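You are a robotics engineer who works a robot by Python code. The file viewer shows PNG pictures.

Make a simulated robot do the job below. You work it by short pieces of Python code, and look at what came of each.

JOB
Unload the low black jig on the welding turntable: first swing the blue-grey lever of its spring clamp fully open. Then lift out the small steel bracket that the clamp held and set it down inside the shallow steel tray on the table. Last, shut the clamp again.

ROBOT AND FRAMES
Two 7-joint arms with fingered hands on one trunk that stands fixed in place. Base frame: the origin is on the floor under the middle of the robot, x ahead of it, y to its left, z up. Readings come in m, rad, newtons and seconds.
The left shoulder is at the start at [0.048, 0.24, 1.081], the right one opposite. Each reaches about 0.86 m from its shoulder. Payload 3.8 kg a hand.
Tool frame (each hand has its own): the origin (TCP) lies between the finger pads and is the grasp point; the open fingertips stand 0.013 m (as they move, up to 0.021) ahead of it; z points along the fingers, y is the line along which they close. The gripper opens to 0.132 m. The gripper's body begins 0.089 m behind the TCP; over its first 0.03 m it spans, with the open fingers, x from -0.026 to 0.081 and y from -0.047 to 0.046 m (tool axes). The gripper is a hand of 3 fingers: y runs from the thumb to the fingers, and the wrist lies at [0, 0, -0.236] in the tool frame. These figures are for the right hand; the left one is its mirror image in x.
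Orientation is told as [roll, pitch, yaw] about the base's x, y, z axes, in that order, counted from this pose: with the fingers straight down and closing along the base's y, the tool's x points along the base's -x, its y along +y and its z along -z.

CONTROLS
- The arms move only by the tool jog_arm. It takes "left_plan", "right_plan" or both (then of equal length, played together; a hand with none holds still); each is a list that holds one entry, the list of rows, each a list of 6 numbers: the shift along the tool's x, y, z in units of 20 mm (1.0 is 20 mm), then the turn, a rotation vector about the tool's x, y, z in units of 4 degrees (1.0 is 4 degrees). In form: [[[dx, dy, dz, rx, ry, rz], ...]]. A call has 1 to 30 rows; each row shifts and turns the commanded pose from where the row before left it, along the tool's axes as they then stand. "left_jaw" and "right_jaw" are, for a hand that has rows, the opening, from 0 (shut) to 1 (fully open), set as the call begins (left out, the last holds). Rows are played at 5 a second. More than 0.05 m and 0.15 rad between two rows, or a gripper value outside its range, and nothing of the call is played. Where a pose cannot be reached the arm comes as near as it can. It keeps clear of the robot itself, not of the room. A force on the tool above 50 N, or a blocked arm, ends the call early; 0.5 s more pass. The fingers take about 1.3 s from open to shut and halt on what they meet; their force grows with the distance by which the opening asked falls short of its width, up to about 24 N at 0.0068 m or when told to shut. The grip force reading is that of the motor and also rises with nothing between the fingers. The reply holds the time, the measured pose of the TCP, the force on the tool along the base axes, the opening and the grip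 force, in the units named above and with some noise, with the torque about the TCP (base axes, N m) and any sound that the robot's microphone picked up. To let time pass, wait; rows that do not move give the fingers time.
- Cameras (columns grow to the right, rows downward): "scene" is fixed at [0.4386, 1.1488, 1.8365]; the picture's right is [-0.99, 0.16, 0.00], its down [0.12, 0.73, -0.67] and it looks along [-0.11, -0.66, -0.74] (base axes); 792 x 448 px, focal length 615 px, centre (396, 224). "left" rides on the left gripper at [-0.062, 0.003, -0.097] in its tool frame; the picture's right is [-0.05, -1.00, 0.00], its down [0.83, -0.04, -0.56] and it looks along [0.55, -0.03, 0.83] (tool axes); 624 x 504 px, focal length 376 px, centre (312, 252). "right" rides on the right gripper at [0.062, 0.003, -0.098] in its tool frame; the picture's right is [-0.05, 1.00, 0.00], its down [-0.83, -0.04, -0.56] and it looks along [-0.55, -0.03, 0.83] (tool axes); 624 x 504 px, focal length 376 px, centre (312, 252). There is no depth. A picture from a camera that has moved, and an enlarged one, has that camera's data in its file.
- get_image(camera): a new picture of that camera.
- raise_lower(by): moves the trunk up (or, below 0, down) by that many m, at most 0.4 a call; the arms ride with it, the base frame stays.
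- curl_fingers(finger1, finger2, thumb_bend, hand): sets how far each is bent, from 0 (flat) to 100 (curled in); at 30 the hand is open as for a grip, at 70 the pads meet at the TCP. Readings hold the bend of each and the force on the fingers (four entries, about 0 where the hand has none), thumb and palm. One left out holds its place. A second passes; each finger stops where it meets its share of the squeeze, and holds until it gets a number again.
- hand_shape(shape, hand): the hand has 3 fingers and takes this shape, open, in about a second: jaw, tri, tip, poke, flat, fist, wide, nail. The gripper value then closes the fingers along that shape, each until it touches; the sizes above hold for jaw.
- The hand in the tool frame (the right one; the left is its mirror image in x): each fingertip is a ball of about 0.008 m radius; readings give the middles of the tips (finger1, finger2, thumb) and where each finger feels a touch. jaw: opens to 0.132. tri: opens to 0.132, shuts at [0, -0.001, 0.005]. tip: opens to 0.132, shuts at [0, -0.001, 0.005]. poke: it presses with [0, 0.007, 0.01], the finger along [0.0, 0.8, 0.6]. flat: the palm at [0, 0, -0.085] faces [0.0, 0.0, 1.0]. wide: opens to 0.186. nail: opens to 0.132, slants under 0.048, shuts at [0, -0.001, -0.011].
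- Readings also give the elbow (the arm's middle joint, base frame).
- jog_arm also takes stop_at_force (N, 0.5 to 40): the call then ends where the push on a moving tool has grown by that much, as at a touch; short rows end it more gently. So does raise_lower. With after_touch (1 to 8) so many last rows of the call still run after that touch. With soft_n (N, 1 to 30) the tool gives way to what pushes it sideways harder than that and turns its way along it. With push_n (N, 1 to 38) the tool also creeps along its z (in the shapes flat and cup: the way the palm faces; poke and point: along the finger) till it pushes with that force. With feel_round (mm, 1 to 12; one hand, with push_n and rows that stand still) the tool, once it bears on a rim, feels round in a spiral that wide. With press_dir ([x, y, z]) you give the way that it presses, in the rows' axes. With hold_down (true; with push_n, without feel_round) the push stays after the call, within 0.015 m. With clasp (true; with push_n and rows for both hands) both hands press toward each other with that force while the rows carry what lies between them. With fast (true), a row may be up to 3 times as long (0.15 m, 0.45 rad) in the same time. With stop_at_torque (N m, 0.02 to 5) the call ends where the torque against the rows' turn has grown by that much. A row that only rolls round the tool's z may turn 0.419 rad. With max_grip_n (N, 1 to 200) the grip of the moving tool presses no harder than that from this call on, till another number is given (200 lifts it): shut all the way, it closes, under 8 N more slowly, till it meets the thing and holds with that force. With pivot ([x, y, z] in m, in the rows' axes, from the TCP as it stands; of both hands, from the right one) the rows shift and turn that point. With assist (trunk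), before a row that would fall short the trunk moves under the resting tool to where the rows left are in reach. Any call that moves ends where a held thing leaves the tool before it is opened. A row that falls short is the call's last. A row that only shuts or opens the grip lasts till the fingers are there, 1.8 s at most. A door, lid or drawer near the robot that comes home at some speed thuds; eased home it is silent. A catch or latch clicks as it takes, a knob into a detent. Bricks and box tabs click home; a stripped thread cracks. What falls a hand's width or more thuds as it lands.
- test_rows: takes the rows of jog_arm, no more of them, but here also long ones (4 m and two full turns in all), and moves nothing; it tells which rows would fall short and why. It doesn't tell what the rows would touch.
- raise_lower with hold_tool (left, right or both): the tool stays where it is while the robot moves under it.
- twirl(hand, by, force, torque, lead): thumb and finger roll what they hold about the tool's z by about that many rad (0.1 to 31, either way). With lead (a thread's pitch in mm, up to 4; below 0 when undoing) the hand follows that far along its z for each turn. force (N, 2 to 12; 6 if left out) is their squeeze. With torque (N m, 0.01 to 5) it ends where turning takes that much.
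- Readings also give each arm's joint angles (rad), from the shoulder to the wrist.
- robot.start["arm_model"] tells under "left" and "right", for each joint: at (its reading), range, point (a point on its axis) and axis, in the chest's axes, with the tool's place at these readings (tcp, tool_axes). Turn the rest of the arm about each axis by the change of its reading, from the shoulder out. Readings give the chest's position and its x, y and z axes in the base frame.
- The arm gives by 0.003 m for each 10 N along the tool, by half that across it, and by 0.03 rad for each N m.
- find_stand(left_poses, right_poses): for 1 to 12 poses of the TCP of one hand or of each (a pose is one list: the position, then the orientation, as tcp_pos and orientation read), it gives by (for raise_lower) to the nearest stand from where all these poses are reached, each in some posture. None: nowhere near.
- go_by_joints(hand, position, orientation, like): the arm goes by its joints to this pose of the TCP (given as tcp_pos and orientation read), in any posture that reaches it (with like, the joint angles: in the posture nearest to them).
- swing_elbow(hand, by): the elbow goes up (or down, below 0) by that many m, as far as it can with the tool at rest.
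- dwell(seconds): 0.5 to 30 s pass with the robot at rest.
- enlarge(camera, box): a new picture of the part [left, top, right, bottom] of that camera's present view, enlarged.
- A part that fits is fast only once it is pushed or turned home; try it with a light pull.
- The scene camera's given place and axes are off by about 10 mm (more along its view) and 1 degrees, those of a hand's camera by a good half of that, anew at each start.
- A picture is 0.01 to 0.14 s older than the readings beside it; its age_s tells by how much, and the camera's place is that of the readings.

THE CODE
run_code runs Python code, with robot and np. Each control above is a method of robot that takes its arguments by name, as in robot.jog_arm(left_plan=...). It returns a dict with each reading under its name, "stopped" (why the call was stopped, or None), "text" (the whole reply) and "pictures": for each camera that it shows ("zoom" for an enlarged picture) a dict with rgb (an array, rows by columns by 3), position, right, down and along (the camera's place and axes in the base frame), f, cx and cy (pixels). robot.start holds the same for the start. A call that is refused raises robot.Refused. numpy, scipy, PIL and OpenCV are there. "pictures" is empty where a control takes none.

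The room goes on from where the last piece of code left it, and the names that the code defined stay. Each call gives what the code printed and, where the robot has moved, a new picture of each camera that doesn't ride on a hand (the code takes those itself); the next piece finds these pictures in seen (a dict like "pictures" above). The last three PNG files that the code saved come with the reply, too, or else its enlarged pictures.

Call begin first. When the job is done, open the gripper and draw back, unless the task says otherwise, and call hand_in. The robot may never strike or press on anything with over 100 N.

Request:
begin()

```text
The code runs in /workdir/runs/start0.
clock: 0.0
left_tcp_pos: [0.2388, 0.3701, 1.0849]
left_orientation: [0.0, -0.001, -0.002]
left_ft_force: [0.6, 0.1, -0.5]
left_ft_torque: [-0.01, -0.02, 0.0]
left_grip_width: 0.1318
left_grasp_force: 0.0
left_shape: jaw
left_bend: [30.0, 30.0, 30.0]
left_finger forces: [0.0, 0.0, 0.1, 0.1, 0.0, 0.0]
left_fingertips: [[-0.0122, 0.0742, 0.0048], [0.0115, 0.074, 0.0047], [0.0011, -0.0745, 0.004]]
left_joint angles: [-0.976, 1.669, 2.217, 2.204, -0.836, 2.011, -0.731]
left_elbow: [0.0464, 0.5485, 1.1779]
right_tcp_pos: [0.4372, 0.0279, 1.0555]
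right_orientation: [-0.001, -0.002, 0.0]
right_ft_force: [0.0, -0.6, 0.4]
right_ft_torque: [0.02, 0.03, -0.02]
right_grip_width: 0.1322
right_grasp_force: 0.1
right_shape: jaw
right_bend: [30.0, 30.0, 30.0]
right_finger forces: [0.0, 0.0, 0.0, 0.0, 0.1, 0.0]
right_fingertips: [[0.0114, 0.0736, 0.0051], [-0.0124, 0.0745, 0.0051], [-0.0004, -0.0752, 0.0035]]
right_joint angles: [2.187, 0.576, -0.901, 1.555, 1.775, -2.011, -0.024]
right_elbow: [0.4053, -0.2366, 1.161]
trunk travel left (down, up): [-0.375, 0.107]
chest position: [0.0413, 0.0002, 1.0737]
chest axes: [[0.8929, -0.0002, -0.4503], [0.0002, 1.0, 0.0], [0.4503, -0.0001, 0.8929]]
at 0 s; pictures: scene
```

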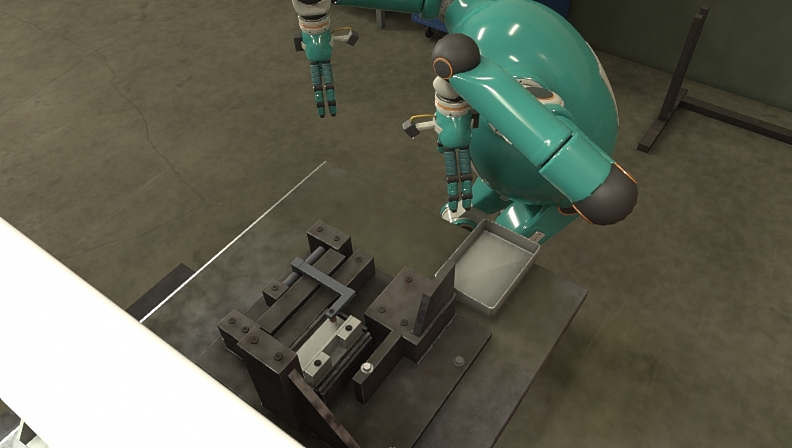

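```python
from PIL import Image
import json
def save(p,name):
    Image.fromarray(np.asarray(p['rgb']).astype(np.uint8)).save(name)
print(robot.start.keys())
print(robot.start['arm_model'])
r=robot.enlarge(camera='scene',box=[200,190,500,420]); save(r['pictures']['zoom'],'z.png')
print({k:v for k,v in r['pictures']['zoom'].items() if k!='rgb'})
for c in ['left','right']:
    r=robot.get_image(camera=c); save(r['pictures'][c],c+'.png')
    print({k:v for k,v in r['pictures'][c].items() if k!='rgb'})
```

```text
dict_keys(['stopped', 'text', 'clock', 'left_tcp_pos', 'left_orientation', 'left_ft_force', 'left_ft_torque', 'left_grip_width', 'left_grasp_force', 'left_shape', 'left_bend', 'left_finger forces', 'left_fingertips', 'left_joint angles', 'left_elbow', 'right_tcp_pos', 'right_orientation', 'right_ft_force', 'right_ft_torque', 'right_grip_width', 'right_grasp_force', 'right_shape', 'right_bend', 'right_finger forces', 'right_fingertips', 'right_joint angles', 'right_elbow', 'trunk travel left (down, up)', 'chest position', 'chest axes', 'pictures', 'arm_model'])
{'left': {'at': [-0.97477, 1.66923, 2.21604, 2.20435, -0.83601, 2.00992, -0.73182], 'range': [[-1.15192, 2.96706], [-0.40143, 2.56563], [-2.56563, 2.56563], [0.03491, 2.51327], [-2.86234, 2.86234], [-2.00713, 2.00713], [-3.00197, 3.00197]], 'point': [[0.02, 0.1739, 0.0], [0.0031, 0.2403, 0.0086], [-0.0129, 0.334, 0.0262], [-0.0411, 0.5491, 0.0952], [-0.0065, 0.5058, 0.1781], [0.064, 0.3695, 0.31], [0.0887, 0.3694, 0.2609]], 'axis': [[0.0, -0.9553, -0.2955], [0.5613, 0.2446, -0.7906], [0.1656, -0.9692, -0.1822], [0.9361, 0.2126, -0.2801], [-0.3481, 0.6739, -0.6517], [0.6649, 0.6676, 0.3351], [-0.4502, 0.0001, 0.8929]], 'slides': [False, False, False, False, False, False, False], 'tcp': [0.1704, 0.3694, 0.0989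], 'tool_axes': [[-0.8929, 0.0009, -0.4502], [0.0009, 1.0, 0.0003], [0.4502, -0.0001, -0.8929]]}, 'right': {'at': [2.18655, 0.57613, -0.90007, 1.55561, 1.77587, -2.0101, -0.02356], 'range': [[-1.15192, 2.96706], [-0.40143, 2.56563], [-2.56563, 2.56563], [0.03491, 2.51327], [-2.86234, 2.86234], [-2.00713, 2.00713], [-3.00197, 3.00197]], 'point': [[0.02, -0.1739, 0.0], [0.0367, -0.2334, 0.0307], [0.1126, -0.2427, 0.0899], [0.2844, -0.2376, 0.2391], [0.2913, -0.1547, 0.2941], [0.2563, 0.0284, 0.3728], [0.2811, 0.0284, 0.3238]], 'axis': [[0.0, -0.9553, 0.2955], [0.5776, -0.2412, -0.7798], [0.7854, -0.0962, 0.6115], [-0.5908, -0.4113, 0.6941], [-0.1728, 0.9049, 0.3891], [0.8919, -0.0239, 0.4516], [0.4518, 0.0, -0.8921]], 'slides': [False, False, False, False, False, False, False], 'tcp': [0.3631, 0.0284, 0.162], 'tool_axes': [[-0.8921, 0.0003, -0.4518], [0.0003, 1.0, 0.0001], [0.4518, 0.0, -0.8921]]}}
{'position': array([0.4386, 1.1488, 1.8365]), 'right': array([-0.9869,  0.1616,  0.    ]), 'down': array([ 0.1201,  0.7337, -0.6688]), 'along': array([-0.1081, -0.66  , -0.7435]), 'f': 1198.8, 'cx': 485.6, 'cy': 66.2, 'age_s': 0.053}
{'position': array([0.3014, 0.3727, 1.1828]), 'right': array([ 0.0499, -0.9987, -0.001 ]), 'down': array([-0.8307, -0.0421,  0.5552]), 'along': array([-0.5546, -0.0268, -0.8318]), 'f': 375.5, 'cx': 312.0, 'cy': 252.0, 'age_s': 0.024}
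{'position': array([0.3753, 0.032 , 1.1525]), 'right': array([5.270e-02, 9.986e-01, 3.000e-04]), 'down': array([ 0.8297, -0.0439,  0.5565]), 'along': array([ 0.5558, -0.0291, -0.8308]), 'f': 375.5, 'cx': 312.0, 'cy': 252.0, 'age_s': 0.039}
at 0 s; pictures: z.png, left.png, right.png
```

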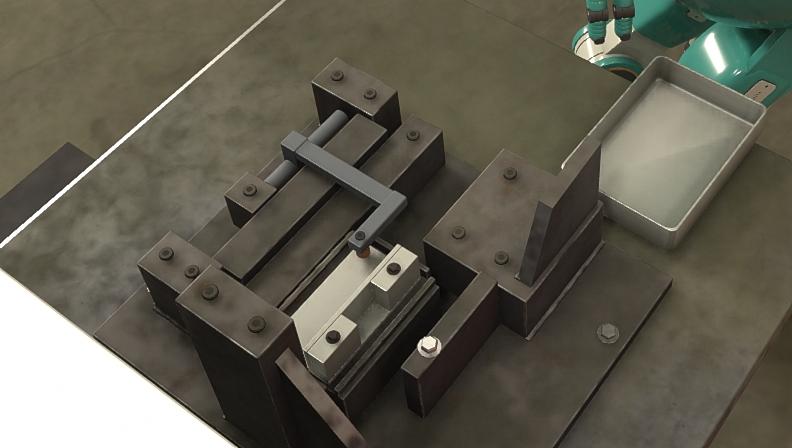

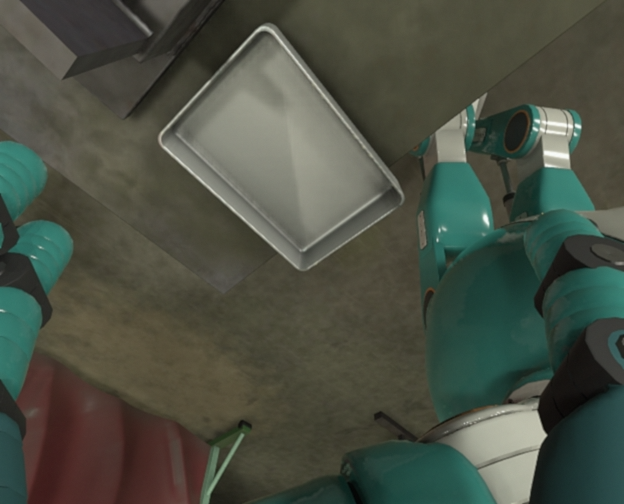

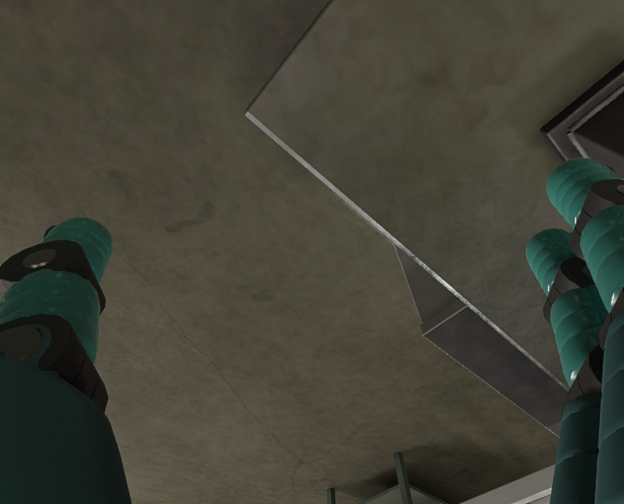

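```python
r=robot.enlarge(camera='scene',box=[260,230,400,330]); save(r['pictures']['zoom'],'z1.png'); Z1=r['pictures']['zoom']
print({k:v for k,v in r['pictures']['zoom'].items() if k!='rgb'}, Z1['rgb'].shape)
r=robot.enlarge(camera='scene',box=[270,295,400,405]); save(r['pictures']['zoom'],'z2.png'); Z2=r['pictures']['zoom']
print({k:v for k,v in r['pictures']['zoom'].items() if k!='rgb'}, Z2['rgb'].shape)
r=robot.get_image(camera='scene'); S0=r['pictures']['scene']
L0=robot.get_image(camera='left')['pictures']['left']
R0=robot.get_image(camera='right')['pictures']['right']
```

```text
{'position': array([0.4386, 1.1488, 1.8365]), 'right': array([-0.9869,  0.1616,  0.    ]), 'down': array([ 0.1201,  0.7337, -0.6688]), 'along': array([-0.1081, -0.66  , -0.7435]), 'f': 2757.1, 'cx': 691.7, 'cy': -26.9, 'age_s': 0.053} (448, 792, 3)
{'position': array([0.4386, 1.1488, 1.8365]), 'right': array([-0.9869,  0.1616,  0.    ]), 'down': array([ 0.1201,  0.7337, -0.6688]), 'along': array([-0.1081, -0.66  , -0.7435]), 'f': 2506.5, 'cx': 644.4, 'cy': -289.2, 'age_s': 0.053} (448, 792, 3)
at 0 s; pictures: z1.png, z2.png
```

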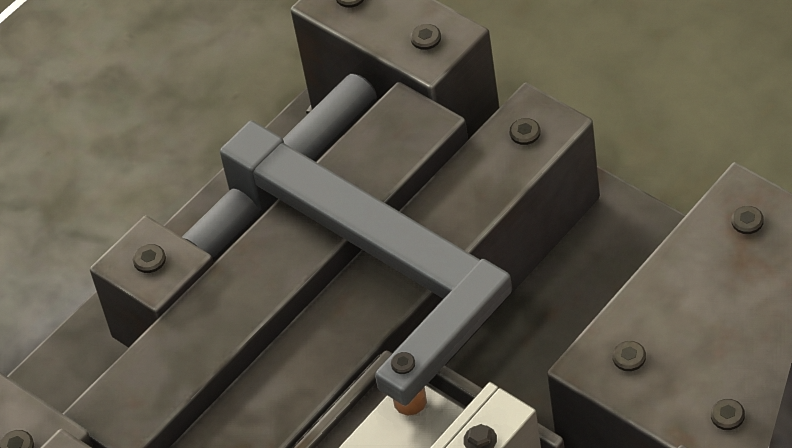

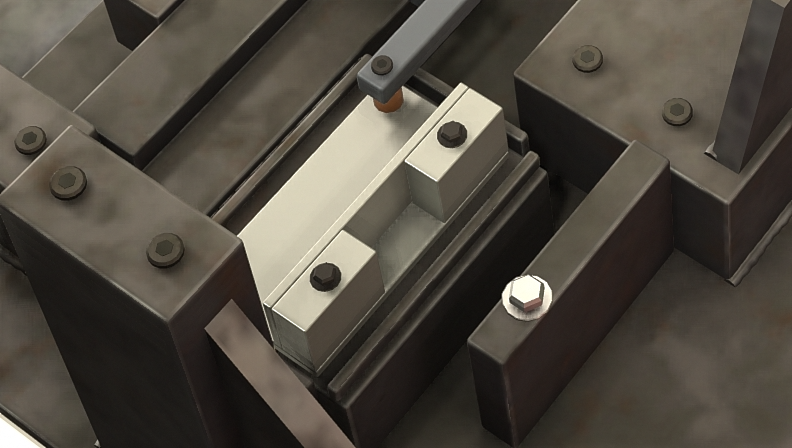

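```python
from scipy.spatial.transform import Rotation as Rot
np.set_printoptions(precision=4,suppress=True)
def ray(p,u,v):
    d=np.array(p['along'])+np.array(p['right'])*(u-p['cx'])/p['f']+np.array(p['down'])*(v-p['cy'])/p['f']
    return np.array(p['position']),d/np.linalg.norm(d)
def tri(*obs):
    A=np.zeros((3,3));b=np.zeros(3);rs=[]
    for p,u,v in obs:
        o,d=ray(p,u,v);M=np.eye(3)-np.outer(d,d);A+=M;b+=M@o;rs.append((o,M))
    x=np.linalg.solve(A,b)
    return x,[round(float(np.linalg.norm(M@(x-o))),4) for o,M in rs]
def onz(p,u,v,z):
    o,d=ray(p,u,v);return o+d*(z-o[2])/d[2]
def proj(p,X):
    X=np.array(X)-np.array(p['position']);z=X@np.array(p['along'])
    return np.array([p['cx']+p['f']*(X@np.array(p['right']))/z,p['cy']+p['f']*(X@np.array(p['down']))/z])
Z0=dict(S0);Z0.update(f=1198.8,cx=485.6,cy=66.2)
for a,b in [((660,57),(404,199)),((766,107),(303,269)),((675,232),(160,138)),((563,165),(268,24))]:
    print(tri((Z0,*a),(L0,*b)))
print('table corner',tri((S0,588,290),(L0,223,294)))
print('table corner',tri((S0,325,161),(R0,247,114)))
print('plate corner',tri((Z0,672,279),(L0,127,116)))
for z in [0.8,0.85,0.9]:
    print(z,onz(Z1,402,362,z),onz(Z1,250,145,z),onz(Z2,380,200,z))
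R0_=np.array([[-1,0,0],[0,1,0],[0,0,-1.]])
def ori2R(o): return Rot.from_euler('xyz',o).as_matrix()@R0_
def R2ori(R): return Rot.from_matrix(R@R0_.T).as_euler('xyz')
```

```text
(array([0.1009, 0.2538, 0.7952]), [0.018, 0.018])
(array([0.0098, 0.3653, 0.8146]), [0.0175, 0.0175])
(array([0.1642, 0.5122, 0.8305]), [0.0224, 0.0224])
(array([0.261 , 0.4112, 0.8409]), [0.0244, 0.0244])
table corner (array([-0.0625,  0.4762,  0.7848]), [0.0182, 0.0182])
table corner (array([ 0.4437, -0.0283,  0.7901]), [0.0163, 0.0163])
plate corner (array([0.1762, 0.5502, 0.8079]), [0.0233, 0.0233])
0.8 [0.4541 0.4393 0.8   ] [0.5145 0.3038 0.8   ] [0.4617 0.5157 0.8   ]
0.85 [0.4534 0.4736 0.85  ] [0.5108 0.3445 0.85  ] [0.4605 0.5463 0.85  ]
0.9 [0.4526 0.5078 0.9   ] [0.5072 0.3853 0.9   ] [0.4594 0.5768 0.9   ]
at 0 s; pictures: none, as the robot has not moved
```

```python
ST={'r':robot.start}
def upd(r):
    if 'left_tcp_pos' in r: ST['r']=r
    return r
def pose(h):
    r=ST['r'];return np.array(r[h+'_tcp_pos']),ori2R(r[h+'_orientation'])
def rows_between(p0,R0,p1,R1,step=0.03,astep=0.1,n=None):
    rv=Rot.from_matrix(R0.T@R1).as_rotvec()
    if n is None: n=int(max(1,np.ceil(np.linalg.norm(p1-p0)/step),np.ceil(np.linalg.norm(rv)/astep)))
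    rows=[];R=R0.copy();dp=(p1-p0)/n;dR=Rot.from_rotvec(rv/n).as_matrix()
    for i in range(n):
        rows.append(list(R.T@dp/0.02)+list(np.degrees(rv/n)/4));R=R@dR
    return [[float(x) for x in r] for r in rows]
def brief(r,h):
    print(h,'t',r.get('clock'),'pos',np.array(r[h+'_tcp_pos']),'ori',np.array(r[h+'_orientation']),'F',r[h+'_ft_force'],'T',r[h+'_ft_torque'],'w',r[h+'_grip_width'],'gf',r[h+'_grasp_force'],'stop',r['stopped'])
def move(h,p1=None,R1=None,step=0.03,astep=0.1,jaw=None,quiet=False,**kw):
    p0,R0=pose(h)
    p1=p0 if p1 is None else np.array(p1,float)
    R1=R0 if R1 is None else (ori2R(R1) if np.shape(R1)==(3,) else R1)
    rows=rows_between(p0,R0,p1,R1,step,astep)
    for i in range(0,len(rows),30):
        a={h+'_plan':[rows[i:i+30]]}
        if jaw is not None:a[h+'_jaw']=jaw
        r=upd(robot.jog_arm(**a,**kw))
        if r['stopped']:break
    if not quiet:brief(r,h)
    return r
def test(h,p1,R1):
    p0,R0=pose(h)
    R1=ori2R(R1) if np.shape(R1)==(3,) else R1
    rows=rows_between(p0,R0,np.array(p1,float),R1,0.05,0.15)
    r=robot.test_rows(**{h+'_plan':[rows]});print(r['text']);return r
PIC={}
def snap(c,name):
    r=robot.get_image(camera=c);p=r['pictures'][c];PIC[name]=p
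    if c!='scene':
        p['tool']=pose(c)
    save(p,name+'.png');return p
test('right',[0.42,0.10,1.16],[0,0,1.2])
```

```text
every row is in reach
right fingertips at the last pose, as now bent (base frame): [[0.348, 0.116, 1.155], [0.356, 0.138, 1.155], [0.491, 0.073, 1.156]]
at 0 s; pictures: scene
```

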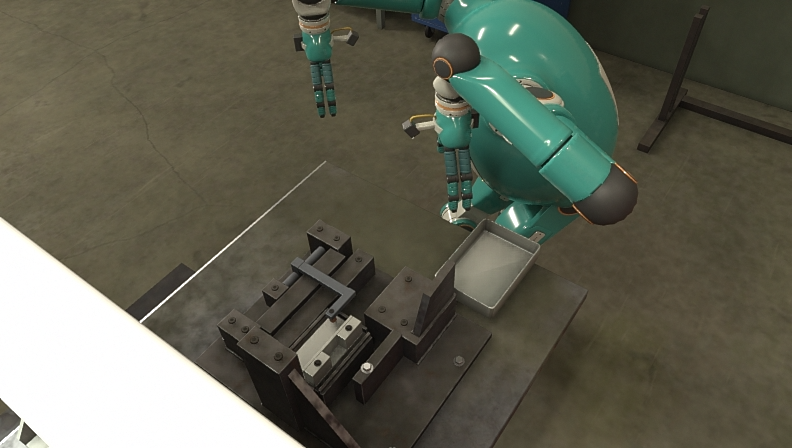

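```python
move('right',[0.42,0.10,1.13],[0,0,1.35])
snap('right','ra')
```

```text
right t 3.2 pos [0.4196 0.1005 1.1315] ori [ 0.003 -0.003  1.352] F [0.1, -0.2, -0.4] T [0.0, -0.03, 0.01] w 0.1322 gf 0.0 stop None
at 3 s; pictures: scene, ra.png
```

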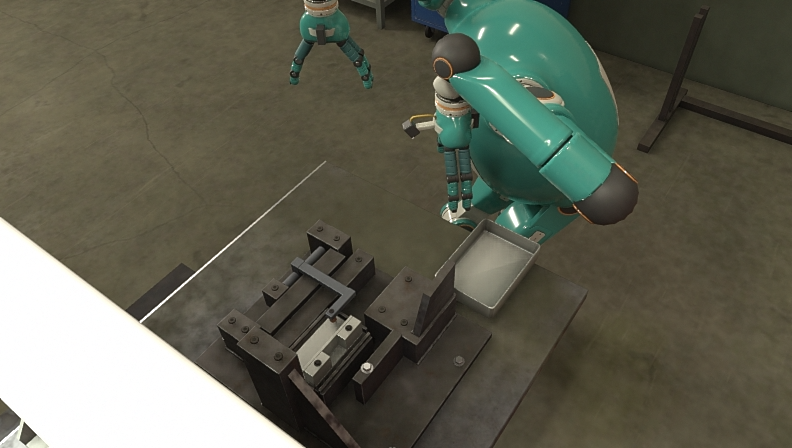

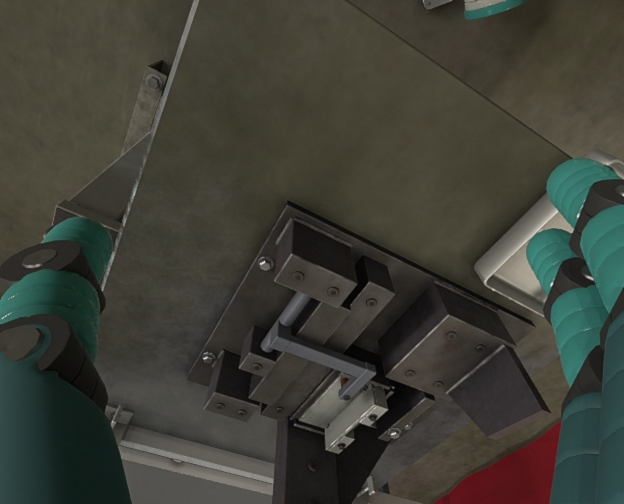

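```python
def zoom(c,box,name):
    r=robot.enlarge(camera=c,box=box);p=r['pictures']['zoom'];PIC[name]=p
    if c!='scene':p['tool']=pose(c)
    save(p,name+'.png');return p
zoom('right',[200,260,450,462],'raz')
test('right',[0.46,0.28,1.13],[0,0,1.35])
move('right',[0.46,0.28,1.13],[0,0,1.35])
snap('right','rb')
```

```text
right hand would fall short: row 3, 4 (row 3: joint 6 at its end (1 is at the shoulder); short by 0.037 m and 0.0 rad; no clear posture reaches the last pose from here; it does with the tool turned by [0.279, -0.436, 0.0] rad about the base axes; with assist the robot looks for a place from which the rows are in reach)
right fingertips at the last pose, as now bent (base frame): [[0.387, 0.284, 1.123], [0.393, 0.308, 1.123], [0.535, 0.263, 1.124]]
right t 4.6 pos [0.4422 0.1999 1.1284] ori [-0.002 -0.003  1.351] F [0.0, 0.0, -0.6] T [-0.01, -0.02, 0.0] w 0.1322 gf 0.1 stop None
at 5 s; pictures: scene, raz.png, rb.png
```

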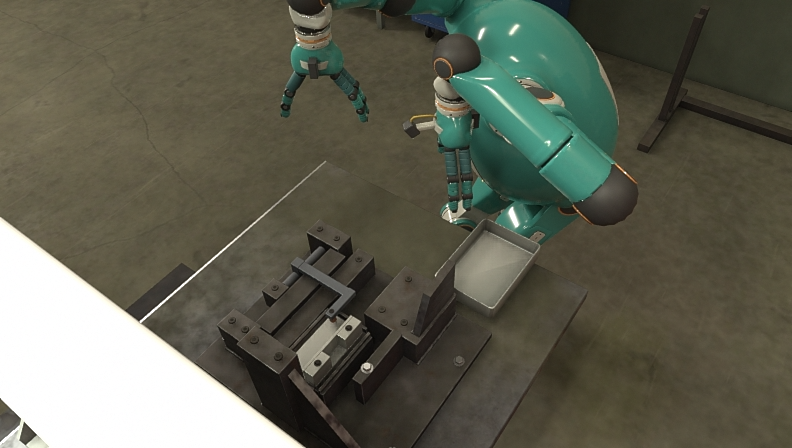

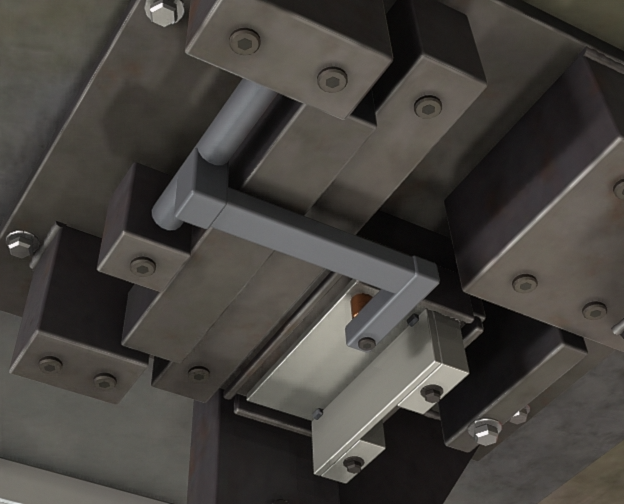

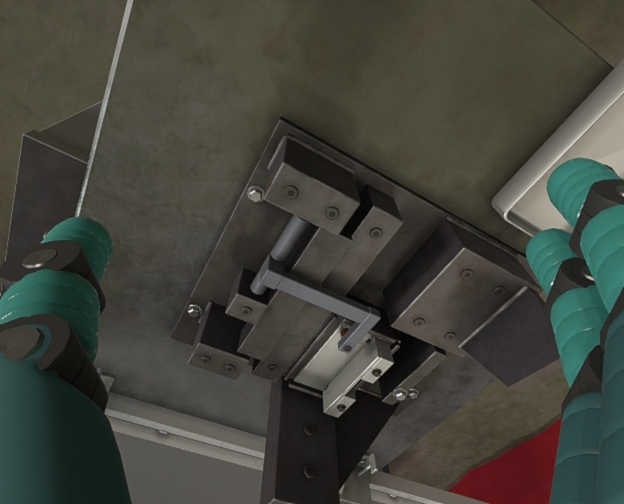

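```python
zoom('right',[210,210,470,420],'rbz')
zoom('scene',[200,200,480,410],'sz')
for n in ['raz','rbz','sz']: print({k:v for k,v in PIC[n].items() if k!='rgb'})
print(ST['r']['text'])
```

```text
{'position': array([0.4034, 0.0406, 1.2283]), 'right': array([-0.9632,  0.2687,  0.005 ]), 'down': array([0.2258, 0.7991, 0.5572]), 'along': array([ 0.1457,  0.5378, -0.8304]), 'f': 936.9, 'cx': 279.6, 'cy': -20.0, 'age_s': 0.05, 'tool': (array([0.4196, 0.1005, 1.1315]), array([[-0.2171, -0.9762, -0.0023],
       [-0.9762,  0.217 ,  0.0036],
       [-0.003 ,  0.003 , -1.    ]]))}
{'position': array([0.4252, 0.1392, 1.2264]), 'right': array([-0.963 ,  0.2696,  0.0002]), 'down': array([0.2242, 0.8002, 0.5562]), 'along': array([ 0.1498,  0.5357, -0.8311]), 'f': 901.2, 'cx': 244.8, 'cy': 100.8, 'age_s': 0.031, 'tool': (array([0.4422, 0.1999, 1.1284]), array([[-0.218 , -0.9759,  0.0026],
       [-0.9759,  0.218 ,  0.0025],
       [-0.003 , -0.002 , -1.    ]]))}
{'position': array([0.4386, 1.1488, 1.8365]), 'right': array([-0.9869,  0.1616,  0.    ]), 'down': array([ 0.1201,  0.7337, -0.6688]), 'along': array([-0.1081, -0.66  , -0.7435]), 'f': 1312.9, 'cx': 515.5, 'cy': 51.2, 'age_s': 0.045}
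clock: 4.6
left_tcp_pos: [0.2386, 0.3703, 1.0849]
left_orientation: [0.0, -0.001, -0.002]
left_ft_force: [-0.6, -0.2, -0.5]
left_ft_torque: [0.0, -0.01, 0.01]
left_grip_width: 0.1318
left_grasp_force: 0.0
left_shape: jaw
left_bend: [30.0, 30.0, 30.0]
left_finger forces: [0.0, 0.1, 0.1, 0.0, 0.1, 0.0]
left_fingertips: [[-0.0122, 0.0742, 0.0048], [0.0115, 0.074, 0.0047], [0.0011, -0.0745, 0.004]]
left_joint angles: [-0.972, 1.67, 2.215, 2.204, -0.836, 2.011, -0.731]
left_elbow: [0.0497, 0.5467, 1.176]
right_tcp_pos: [0.4422, 0.1999, 1.1284]
right_orientation: [-0.002, -0.003, 1.351]
right_ft_force: [0.0, 0.0, -0.6]
right_ft_torque: [-0.01, -0.02, 0.0]
right_grip_width: 0.1322
right_grasp_force: 0.1
right_shape: jaw
right_bend: [30.0, 30.0, 30.0]
right_finger forces: [0.0, 0.0, 0.0, 0.0, 0.0, 0.1]
right_fingertips: [[0.0114, 0.0736, 0.0051], [-0.0124, 0.0745, 0.0051], [-0.0004, -0.0752, 0.0035]]
right_joint angles: [2.742, -0.08, -1.344, 0.232, 2.009, -1.969, -1.925]
right_elbow: [0.2755, -0.0125, 1.2341]
right hand out of reach, approached as far as the arm can: row 4 (row 4: joint 6 at its end (1 is at the shoulder); short by 0.004 m and 0.0 rad)
right joints allow a turn about the tool's z of: [4.887, -1.047]
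trunk travel left (down, up): [-0.375, 0.107]
chest position: [0.0399, -0.0004, 1.0752]
chest axes: [[0.8929, -0.0001, -0.4502], [0.0, 1.0, -0.0002], [0.4502, 0.0002, 0.8929]]
at 5 s; pictures: rbz.png, sz.png
```

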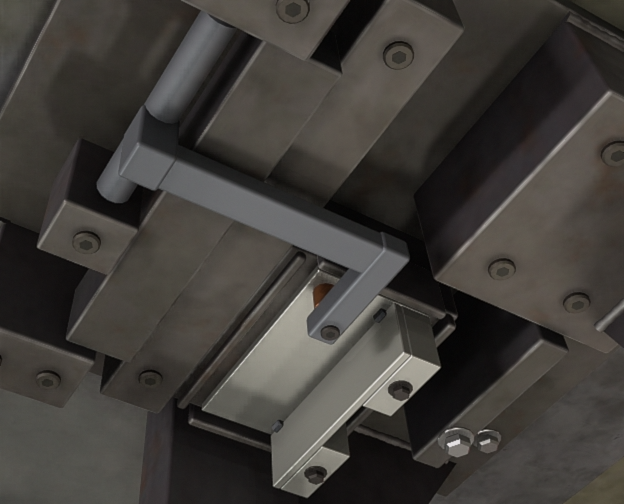

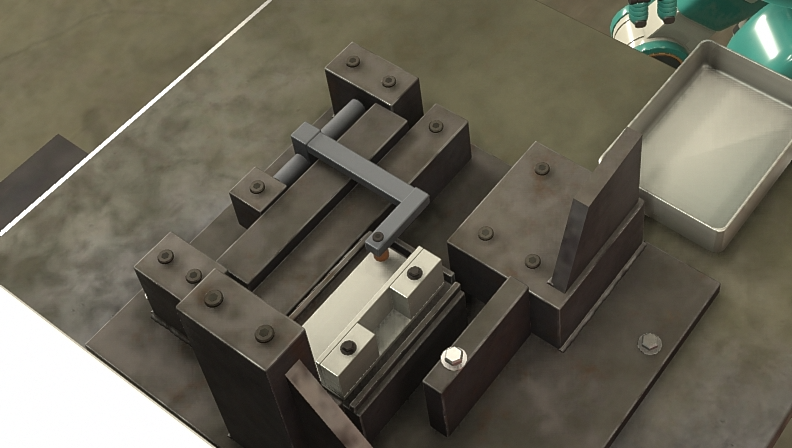

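```python
OBS={
'sA1':{'raz':(244,42),'sz':(353,62),'rb':(291,192)},
'sA2':{'raz':(332,78),'sz':(389,81),'rbz':(293,8),'rb':(332,213)},
'sB':{'raz':(428,106),'sz':(436,126),'rbz':(398,55)},
'sC':{'raz':(143,266),'sz':(257,187),'rbz':(86,242)},
'foot':{'raz':(367,344),'sz':(378,237),'rbz':(330,333)},
'b1':{'raz':(432,394),'sz':(414,273),'rbz':(400,391)},
'b2':{'raz':(353,465),'sz':(348,348),'rbz':(316,475)},
'sD1':{'raz':(525,284),'sz':(486,233),'rbz':(501,269)},
'sD2':{'raz':(595,311),'sz':(533,261),'rbz':(576,302)},
'sE2':{'raz':(104,382),'sz':(194,275),'rbz':(48,380)},
'hex':{'raz':(486,433),'sz':(454,356),'rbz':(457,444)},
}
for k,o in OBS.items():
    print(k,tri(*[(PIC[n],*uv) for n,uv in o.items()]),tri(*[(PIC[n],*uv) for n,uv in o.items() if n!='sz']))
```

```text
sA1 (array([0.4775, 0.2879, 0.8863]), [0.0106, 0.0203, 0.0103]) (array([0.4834, 0.2756, 0.9069]), [0.0001, 0.0001])
sA2 (array([0.447 , 0.3199, 0.8861]), [0.0076, 0.0215, 0.0072, 0.0073]) (array([0.4526, 0.3103, 0.9012]), [0.0003, 0.0002, 0.0002])
sB (array([0.4054, 0.3686, 0.8663]), [0.0093, 0.0184, 0.0094]) (array([0.4146, 0.3562, 0.8819]), [0.0005, 0.0005])
sC (array([0.5748, 0.4203, 0.8875]), [0.0103, 0.0217, 0.0116]) (array([0.5784, 0.4053, 0.9037]), [0.0006, 0.0006])
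foot (array([0.4709, 0.5055, 0.9   ]), [0.0091, 0.0187, 0.0098]) (array([0.4776, 0.4881, 0.9138]), [0.0006, 0.0006])
b1 (array([0.4436, 0.5523, 0.9075]), [0.0085, 0.0176, 0.0092]) (array([0.4509, 0.5341, 0.9201]), [0.0007, 0.0007])
b2 (array([0.504 , 0.6114, 0.9087]), [0.0094, 0.0189, 0.0096]) (array([0.5093, 0.5893, 0.9227]), [0.0003, 0.0003])
sD1 (array([0.3769, 0.506 , 0.8791]), [0.0087, 0.0176, 0.0092]) (array([0.3869, 0.4887, 0.8931]), [0.0007, 0.0007])
sD2 (array([0.3406, 0.5422, 0.8793]), [0.0083, 0.0168, 0.0088]) (array([0.3516, 0.5242, 0.8923]), [0.0008, 0.0008])
sE2 (array([0.6299, 0.5063, 0.8931]), [0.0109, 0.0225, 0.0117]) (array([0.6317, 0.4881, 0.9092]), [0.0003, 0.0003])
hex (array([0.4205, 0.6267, 0.8939]), [0.0084, 0.0176, 0.0093]) (array([0.4289, 0.613 , 0.9021]), [0.0007, 0.0007])
at 5 s; pictures: none, as the robot has not moved
```

```python
move('right',[0.46,0.08,1.08],[0,0,1.35])
snap('right','rc')
for p,o in [([0.33,0.40,1.10],[0,0,-1.5]),([0.36,0.40,1.10],[0,0,-2.39]),([0.40,0.42,1.12],[0,0,-0.82]),([0.36,0.40,1.10],[0,0,0.75]),([0.36,0.40,1.10],[0,0,2.3])]:
    print(p,o);test('left',p,o)
```

```text
right t 6.3 pos [0.4602 0.0785 1.0816] ori [-0.003 -0.006  1.349] F [-0.1, 0.1, -0.4] T [-0.01, -0.02, -0.02] w 0.1322 gf 0.0 stop None
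[0.33, 0.4, 1.1] [0, 0, -1.5]
left hand would fall short: row 8, 10 (row 8: joint 1, 6 at its end (1 is at the shoulder); short by 0.008 m and 0.105 rad; another posture of the arm reaches the last pose; with assist the robot looks for a place from which the rows are in reach)
left fingertips at the last pose, as now bent (base frame): [[0.404, 0.393, 1.096], [0.402, 0.417, 1.096], [0.254, 0.394, 1.097]]
[0.36, 0.4, 1.1] [0, 0, -2.39]
left hand would fall short: row 11, 13, 15, 16 (row 11: joint 1, 6 at its end (1 is at the shoulder); short by 0.007 m and 0.105 rad; another posture of the arm reaches the last pose; with assist the robot looks for a place from which the rows are in reach)
left fingertips at the last pose, as now bent (base frame): [[0.401, 0.337, 1.095], [0.418, 0.354, 1.095], [0.308, 0.454, 1.096]]
[0.4, 0.42, 1.12] [0, 0, -0.82]
left hand would fall short: row 3, 4, 5, 6 (row 3: joint 1, 6 at its end (1 is at the shoulder); short by 0.03 m and 0.14 rad; another posture of the arm reaches the last pose; with assist the robot looks for a place from which the rows are in reach)
left fingertips at the last pose, as now bent (base frame): [[0.461, 0.461, 1.116], [0.445, 0.479, 1.116], [0.344, 0.368, 1.117]]
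[0.36, 0.4, 1.1] [0, 0, 0.75]
left hand would fall short: row 4, 5, 6 (row 4: joint 1, 6 at its end (1 is at the shoulder); short by 0.011 m and 0.07 rad; another posture of the arm reaches the last pose; with assist the robot looks for a place from which the rows are in reach)
left fingertips at the last pose, as now bent (base frame): [[0.317, 0.462, 1.096], [0.3, 0.445, 1.096], [0.41, 0.344, 1.097]]
[0.36, 0.4, 1.1] [0, 0, 2.3]
left hand would fall short: row 11, 13, 15 (row 11: joint 1, 6 at its end (1 is at the shoulder); short by 0.007 m and 0.105 rad; another posture of the arm reaches the last pose; with assist the robot looks for a place from which the rows are in reach)
left fingertips at the last pose, as now bent (base frame): [[0.296, 0.359, 1.095], [0.312, 0.341, 1.095], [0.415, 0.449, 1.096]]
at 6 s; pictures: scene, rc.png
```

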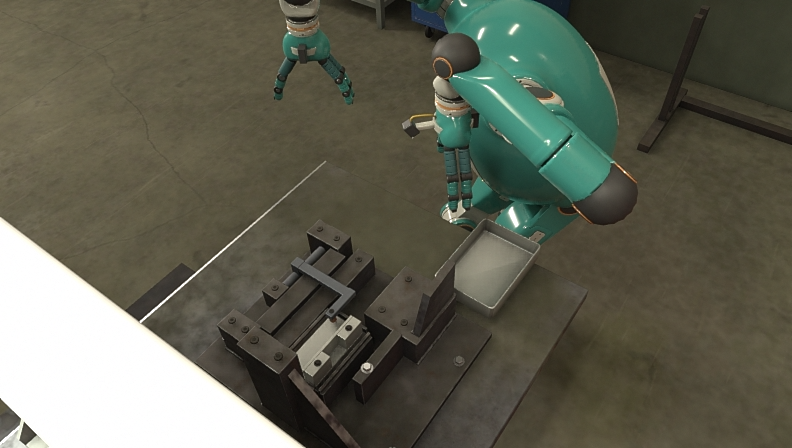

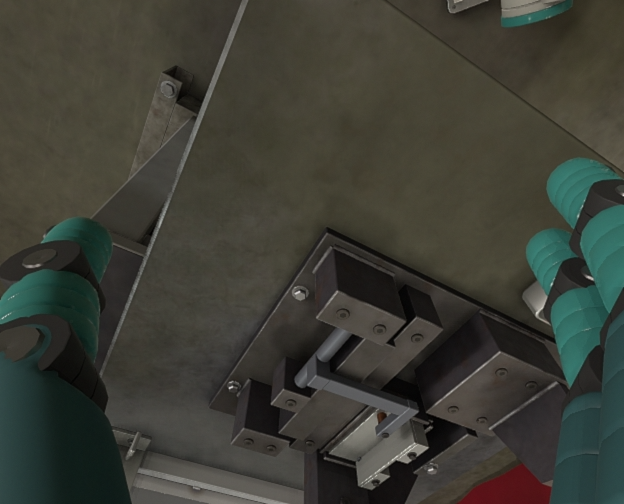

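```python
from scipy.optimize import least_squares
AM=robot.start['arm_model']
def chest(r=None):
    r=r or ST['r'];return np.array(r['chest position']),np.array(r['chest axes']).T
def fk(h,q,ch=None,allp=False):
    m=AM[h];R=np.eye(3);t=np.zeros(3);pts=[]
    for i in range(7):
        a=np.array(m['axis'][i]);a=a/np.linalg.norm(a);p=np.array(m['point'][i])
        pts.append(R@p+t)
        Ri=Rot.from_rotvec(a*(q[i]-m['at'][i])).as_matrix()
        t=t+R@(p-Ri@p);R=R@Ri
    cp,cR=ch or chest()
    P=cp+cR@(R@np.array(m['tcp'])+t);RR=cR@R@np.array(m['tool_axes']).T
    if allp:return P,RR,[cp+cR@x for x in pts]
    return P,RR
for h in ['left','right']:
    P,R,pts=fk(h,ST['r'][h+'_joint angles'],allp=True);print(P,R2ori(R),pose(h)[0],pts[3],ST['r'][h+'_elbow'])
def ik(h,p,R,q0,ch=None,w=0.002):
    rg=np.array(AM[h]['range']);R=ori2R(R) if np.shape(R)==(3,) else R
    q0=np.clip(q0,rg[:,0]+1e-3,rg[:,1]-1e-3)
    def f(q):
        P,RR=fk(h,q,ch)
        return np.r_[P-p,0.2*Rot.from_matrix(RR@R.T).as_rotvec(),w*(q-q0)]
    s=least_squares(f,q0,bounds=(rg[:,0],rg[:,1]),max_nfev=60)
    return s.x,np.linalg.norm(s.fun[:6])
def iks(h,p,R,n=25,ch=None):
    rg=np.array(AM[h]['range']);out=[]
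    rng=np.random.default_rng(0)
    for i in range(n):
        q,e=ik(h,np.array(p),R,rng.uniform(rg[:,0],rg[:,1]),ch,w=0.0005)
        if e<0.002: out.append((min((q-rg[:,0]).min(),(rg[:,1]-q).min()),q,fk(h,q,ch,True)[2][3]))
    out.sort(key=lambda x:-x[0]);return out
import time;t=time.time()
for p,o in [([0.36,0.40,1.10],[0,0,-2.39]),([0.46,0.46,0.91],[0,0,-2.39]),([0.46,0.46,0.91],[0,0,-0.82])]:
    print(p,o)
    for m,q,e in iks('left',p,o,16)[:8]:print(round(m,2),q.round(2),e.round(2))
print(time.time()-t)
```

```text
[0.2367 0.369  1.0866] [-0.0001  0.0011 -0.0006] [0.2387 0.3702 1.085 ] [0.0464 0.5487 1.1785] [0.0452, 0.5497, 1.175]
[0.4593 0.078  1.0825] [-0.0031 -0.0051  1.3478] [0.4602 0.0785 1.0816] [ 0.3711 -0.1976  1.2386] [0.3708, -0.1971, 1.2405]
[0.36, 0.4, 1.1] [0, 0, -2.39]
0.26 [ 0.92  2.27 -0.09  1.84 -0.84  1.75  2.73] [0.09 0.5  1.26]
0.23 [ 2.65  0.09  1.55  1.92 -2.2  -1.77 -2.38] [0.33 0.11 1.26]
0.16 [ 2.81  0.1   1.71  1.92 -2.29 -1.64 -2.28] [0.3  0.11 1.3 ]
0.14 [ 0.94  2.13  0.02  1.84  2.21 -1.87 -0.31] [0.1  0.52 1.23]
0.02 [ 0.77  1.99  0.3   1.83  2.14 -1.99 -0.22] [0.13 0.53 1.2 ]
0.0 [ 2.97  0.14  1.87  1.92 -2.39 -1.51 -2.15] [0.27 0.12 1.33]
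0.0 [ 0.64  1.98  0.44  1.82 -1.01  2.01  2.93] [0.13 0.53 1.2 ]
0.0 [2.41 0.13 1.29 1.92 1.05 2.01 0.6 ] [0.38 0.14 1.2 ]
[0.46, 0.46, 0.91] [0, 0, -2.39]
0.54 [ 2.35  0.22  1.93  1.76 -1.81 -1.47 -2.26] [0.39 0.17 1.17]
0.4 [-0.27  2.1   0.61  1.63 -1.15  1.36  2.6 ] [0.17 0.52 1.2 ]
0.38 [-0.52  2.06  0.9   1.62 -1.21  1.41  2.62] [0.17 0.52 1.18]
0.35 [2.61 0.37 2.22 1.75 1.05 1.16 1.01] [0.36 0.2  1.25]
0.33 [ 1.86  1.83 -1.39  1.76 -1.32  1.5   2.68] [0.17 0.54 1.16]
0.27 [ 2.67  1.8  -2.29  1.74 -1.29  1.4   2.65] [0.17 0.53 1.19]
0.17 [ 0.88  1.56 -0.12  1.72  1.59 -1.84 -0.42] [0.18 0.55 1.07]
0.03 [ 2.87  0.66  2.53  1.73 -2.61 -0.85 -1.78] [0.31 0.27 1.32]
[0.46, 0.46, 0.91] [0, 0, -0.82]
0.51 [ 1.81  1.83 -1.33  1.76 -1.32  1.5  -2.04] [0.17 0.54 1.16]
0.46 [ 2.28  0.2   1.86  1.76 -1.76 -1.54 -0.71] [0.4  0.17 1.15]
0.45 [-0.7   2.05  1.11  1.62 -1.25  1.44 -2.08] [0.17 0.52 1.18]
0.31 [ 0.    2.25  0.18  1.65  2.18 -1.2   0.94] [0.18 0.49 1.24]
0.31 [ 0.    2.26  0.17  1.65  2.19 -1.2   0.94] [0.18 0.49 1.24]
0.29 [ 0.01  2.27  0.15  1.65 -0.94  1.18 -2.22] [0.18 0.49 1.24]
0.1 [ 0.87  1.5  -0.04  1.72  1.54 -1.91  1.15] [0.19 0.54 1.05]
0.0 [ 0.87  1.4   0.05  1.72 -1.69  2.01 -2.  ] [0.2  0.54 1.02]
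2.865251302719116
at 6 s; pictures: none, as the robot has not moved
```

```python
r=upd(robot.swing_elbow(hand='left',by=0.08));print(r['text'])
for p,o in [([0.33,0.40,1.10],[0,0,-1.5]),([0.36,0.40,1.10],[0,0,-2.39]),([0.40,0.42,1.12],[0,0,-0.82]),([0.36,0.40,1.10],[0,0,0.75]),([0.36,0.40,1.10],[0,0,2.3])]:
    print(p,o);test('left',p,o)
```

```text
clock: 7.1
left_tcp_pos: [0.2389, 0.3701, 1.0846]
left_orientation: [0.0, 0.001, -0.002]
left_ft_force: [0.9, 0.1, 0.1]
left_ft_torque: [0.04, 0.01, 0.01]
left_grip_width: 0.1318
left_grasp_force: 0.1
left_shape: jaw
left_bend: [30.0, 30.0, 30.0]
left_finger forces: [0.0, 0.0, 0.0, 0.1, 0.1, 0.0]
left_fingertips: [[-0.0122, 0.0742, 0.0048], [0.0115, 0.074, 0.0047], [0.0011, -0.0745, 0.004]]
left_joint angles: [-1.108, 1.639, 2.311, 2.211, -0.838, 1.972, -0.768]
left_elbow: [0.0388, 0.5463, 1.1893]
left hand out of reach, approached as far as the arm can: row 1
right_tcp_pos: [0.4604, 0.0787, 1.0811]
right_orientation: [-0.001, -0.001, 1.348]
right_ft_force: [0.5, 0.1, 0.5]
right_ft_torque: [0.0, 0.01, -0.01]
right_grip_width: 0.1322
right_grasp_force: 0.1
right_shape: jaw
right_bend: [30.0, 30.0, 30.0]
right_finger forces: [0.0, 0.0, 0.1, 0.0, 0.0, 0.0]
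right_fingertips: [[0.0114, 0.0736, 0.0051], [-0.0124, 0.0745, 0.0051], [-0.0004, -0.0752, 0.0035]]
right_joint angles: [2.482, 0.518, -1.271, 1.258, 1.988, -1.799, -1.564]
right_elbow: [0.3702, -0.1964, 1.2373]
trunk travel left (down, up): [-0.375, 0.107]
chest position: [0.0401, -0.0006, 1.0755]
chest axes: [[0.8931, 0.0, -0.4499], [0.0, 1.0, 0.0], [0.4499, -0.0001, 0.8931]]
[0.33, 0.4, 1.1] [0, 0, -1.5]
left hand would fall short: row 8, 10 (row 8: joint 1, 6 at its end (1 is at the shoulder); short by 0.008 m and 0.105 rad; another posture of the arm reaches the last pose; with assist the robot looks for a place from which the rows are in reach)
left fingertips at the last pose, as now bent (base frame): [[0.403, 0.393, 1.096], [0.402, 0.417, 1.096], [0.254, 0.394, 1.097]]
[0.36, 0.4, 1.1] [0, 0, -2.39]
left hand would fall short: row 11, 13, 15 (row 11: joint 1, 6 at its end (1 is at the shoulder); short by 0.01 m and 0.157 rad; another posture of the arm reaches the last pose; with assist the robot looks for a place from which the rows are in reach)
left fingertips at the last pose, as now bent (base frame): [[0.401, 0.337, 1.097], [0.418, 0.354, 1.097], [0.308, 0.454, 1.098]]
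[0.4, 0.42, 1.12] [0, 0, -0.82]
left hand would fall short: row 3, 4, 5, 6 (row 3: joint 1, 6 at its end (1 is at the shoulder); short by 0.03 m and 0.14 rad; another posture of the arm reaches the last pose; with assist the robot looks for a place from which the rows are in reach)
left fingertips at the last pose, as now bent (base frame): [[0.461, 0.461, 1.116], [0.445, 0.479, 1.116], [0.344, 0.368, 1.117]]
[0.36, 0.4, 1.1] [0, 0, 0.75]
left hand would fall short: row 4, 5, 6 (row 4: joint 1, 6 at its end (1 is at the shoulder); short by 0.011 m and 0.07 rad; another posture of the arm reaches the last pose; with assist the robot looks for a place from which the rows are in reach)
left fingertips at the last pose, as now bent (base frame): [[0.317, 0.462, 1.097], [0.3, 0.445, 1.097], [0.41, 0.345, 1.098]]
[0.36, 0.4, 1.1] [0, 0, 2.3]
left hand would fall short: row 11, 13, 15 (row 11: joint 1, 6 at its end (1 is at the shoulder); short by 0.01 m and 0.14 rad; another posture of the arm reaches the last pose; with assist the robot looks for a place from which the rows are in reach)
left fingertips at the last pose, as now bent (base frame): [[0.296, 0.359, 1.097], [0.312, 0.341, 1.097], [0.415, 0.45, 1.098]]
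at 7 s; pictures: scene
```

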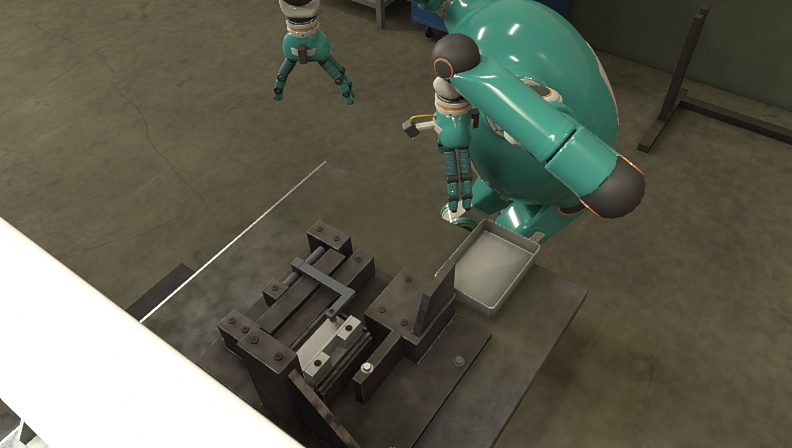

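```python
def tips(h):
    p,R=pose(h);return [p+R@np.array(t) for t in ST['r'][h+'_fingertips']]
TIPS={}
zoom('scene',[260,50,392,125],'st_r');TIPS['st_r']=tips('right')
zoom('scene',[400,160,532,235],'st_l');TIPS['st_l']=tips('left')
for n in TIPS: print(n,[proj(PIC[n],t).round(0) for t in TIPS[n]],np.array(TIPS[n]))
r=upd(robot.raise_lower(by=0.10));print(r['text'])
```

```text
st_r [array([467., 234.]), array([461., 276.]), array([ 34., 235.])] [[0.3861 0.0838 1.0759]
 [0.3905 0.1073 1.0759]
 [0.5338 0.0625 1.0777]]
st_l [array([227., 265.]), array([308., 255.]), array([172., -81.])] [[0.2512 0.4443 1.0798]
 [0.2275 0.4441 1.0799]
 [0.2376 0.2956 1.0806]]
clock: 9.5
left_tcp_pos: [0.2385, 0.3689, 1.1858]
left_orientation: [0.0, 0.001, -0.002]
left_ft_force: [-0.3, -0.2, 0.0]
left_ft_torque: [0.04, -0.03, -0.02]
left_grip_width: 0.1318
left_grasp_force: 0.0
left_shape: jaw
left_bend: [30.0, 30.0, 30.0]
left_finger forces: [0.1, 0.1, 0.0, 0.1, 0.0, 0.0]
left_fingertips: [[-0.0122, 0.0742, 0.0048], [0.0115, 0.074, 0.0047], [0.0011, -0.0745, 0.004]]
left_joint angles: [-0.55, 1.864, 1.407, 2.086, -0.929, 1.974, -0.773]
left_elbow: [0.0338, 0.5444, 1.2864]
right_tcp_pos: [0.4601, 0.0779, 1.1797]
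right_orientation: [-0.002, 0.003, 1.348]
right_ft_force: [1.1, -0.3, 0.6]
right_ft_torque: [0.01, 0.01, -0.01]
right_grip_width: 0.1322
right_grasp_force: 0.1
right_shape: jaw
right_bend: [30.0, 30.0, 30.0]
right_finger forces: [0.0, 0.1, 0.2, 0.0, 0.0, 0.1]
right_fingertips: [[0.0114, 0.0736, 0.0051], [-0.0124, 0.0745, 0.0051], [-0.0004, -0.0752, 0.0035]]
right_joint angles: [2.012, 0.281, -0.906, 0.991, 1.6, -2.005, -1.728]
right_elbow: [0.3332, -0.1626, 1.2894]
trunk travel left (down, up): [-0.475, 0.007]
chest position: [-0.0111, 0.0005, 1.1779]
chest axes: [[0.9872, 0.0, -0.1595], [0.0, 1.0, 0.0], [0.1595, 0.0, 0.9872]]
at 9 s; pictures: scene, st_r.png, st_l.png
```

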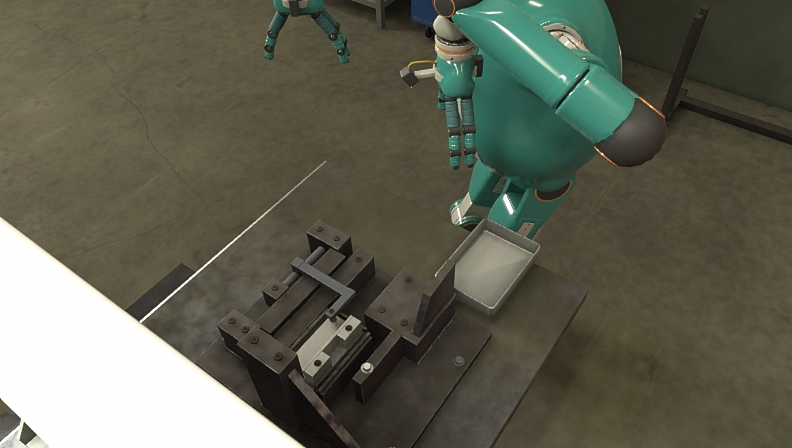

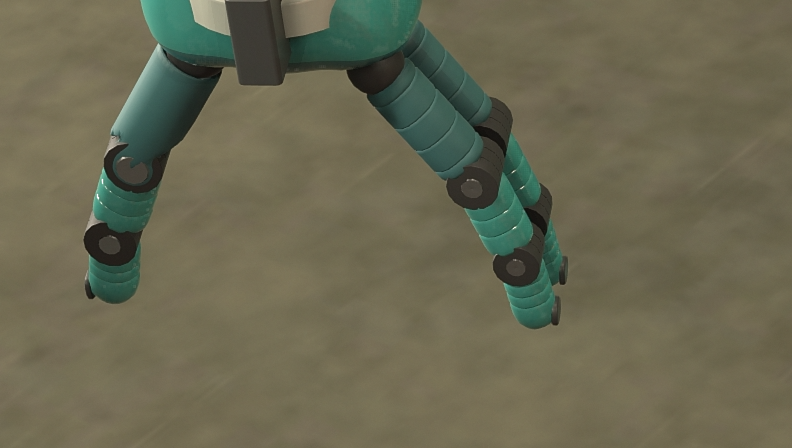

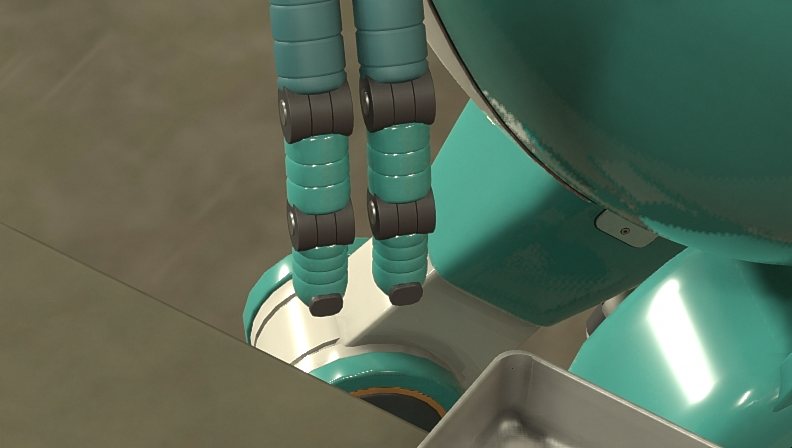

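```python
ANCH=[('st_r',TIPS['st_r'][0],(543,267)),('st_r',TIPS['st_r'][1],(533,306)),('st_r',TIPS['st_r'][2],(114,280)),('st_l',TIPS['st_l'][0],(321,288)),('st_l',TIPS['st_l'][1],(400,279))]
for p,o in [([0.33,0.40,1.13],[0,0,-1.5]),([0.36,0.36,1.13],[0,0,-2.39]),([0.40,0.42,1.12],[0,0,-0.82]),([0.36,0.40,1.13],[0,0,0.75]),([0.36,0.40,1.13],[0,0,2.3])]:
    print(p,o);test('left',p,o)
```

```text
[0.33, 0.4, 1.13] [0, 0, -1.5]
every row is in reach
left fingertips at the last pose, as now bent (base frame): [[0.404, 0.394, 1.125], [0.402, 0.418, 1.125], [0.254, 0.395, 1.126]]
[0.36, 0.36, 1.13] [0, 0, -2.39]
left hand would fall short: row 15, 16 (row 15: joint 7 at its end (1 is at the shoulder); short by 0.008 m and 0.14 rad; another posture of the arm reaches the last pose; with assist the robot looks for a place from which the rows are in reach)
left fingertips at the last pose, as now bent (base frame): [[0.401, 0.299, 1.125], [0.419, 0.315, 1.125], [0.308, 0.415, 1.126]]
[0.4, 0.42, 1.12] [0, 0, -0.82]
every row is in reach
left fingertips at the last pose, as now bent (base frame): [[0.462, 0.462, 1.115], [0.445, 0.48, 1.115], [0.345, 0.369, 1.116]]
[0.36, 0.4, 1.13] [0, 0, 0.75]
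every row is in reach
left fingertips at the last pose, as now bent (base frame): [[0.317, 0.463, 1.125], [0.3, 0.447, 1.125], [0.41, 0.346, 1.126]]
[0.36, 0.4, 1.13] [0, 0, 2.3]
every row is in reach
left fingertips at the last pose, as now bent (base frame): [[0.296, 0.36, 1.125], [0.312, 0.342, 1.125], [0.415, 0.451, 1.126]]
at 9 s; pictures: scene
```

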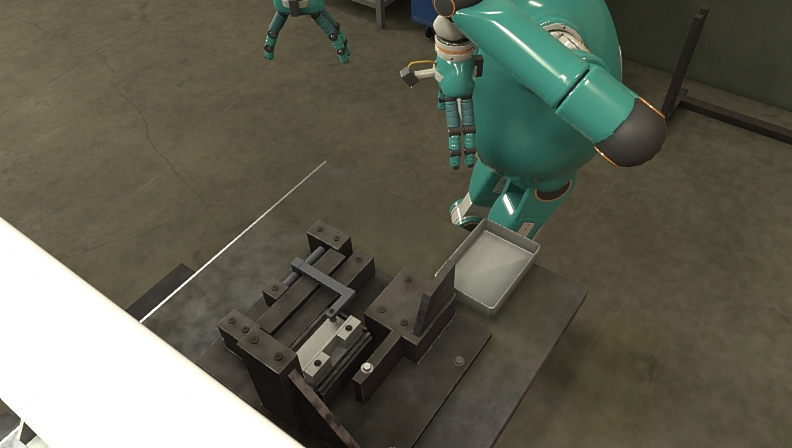

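```python
move('left',[0.34,0.36,1.15],[0,0,-2.05])
snap('left','la')
```

```text
left t 14.1 pos [0.3411 0.3598 1.1499] ori [ 0.001  0.    -2.05 ] F [0.2, -1.1, -0.2] T [0.01, 0.03, -0.01] w 0.1318 gf 0.1 stop None
at 14 s; pictures: scene, la.png
```

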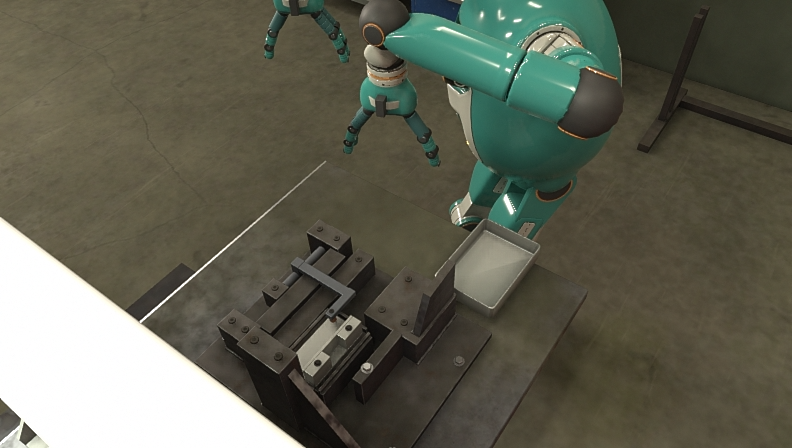

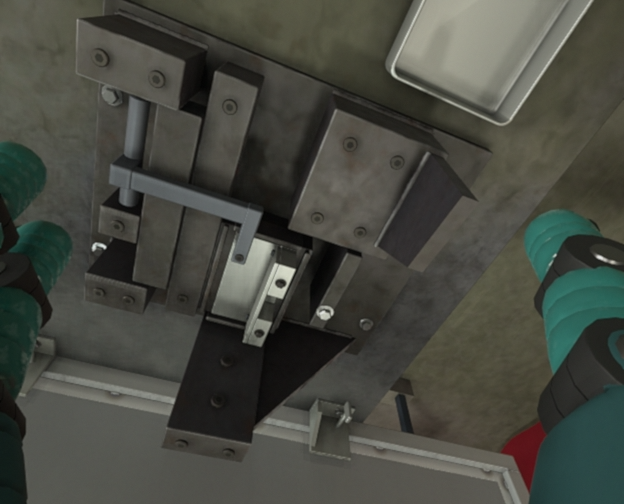

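```python
zoom('left',[80,130,380,372],'laz')
move('left',[0.47,0.40,1.15],[0,0,-2.05])
snap('left','lb')
```

```text
left t 15.2 pos [0.3735 0.3698 1.1509] ori [-0.001  0.002 -2.049] F [-0.2, 0.3, -0.4] T [0.01, -0.01, -0.02] w 0.1318 gf 0.1 stop None
at 15 s; pictures: scene, laz.png, lb.png
```

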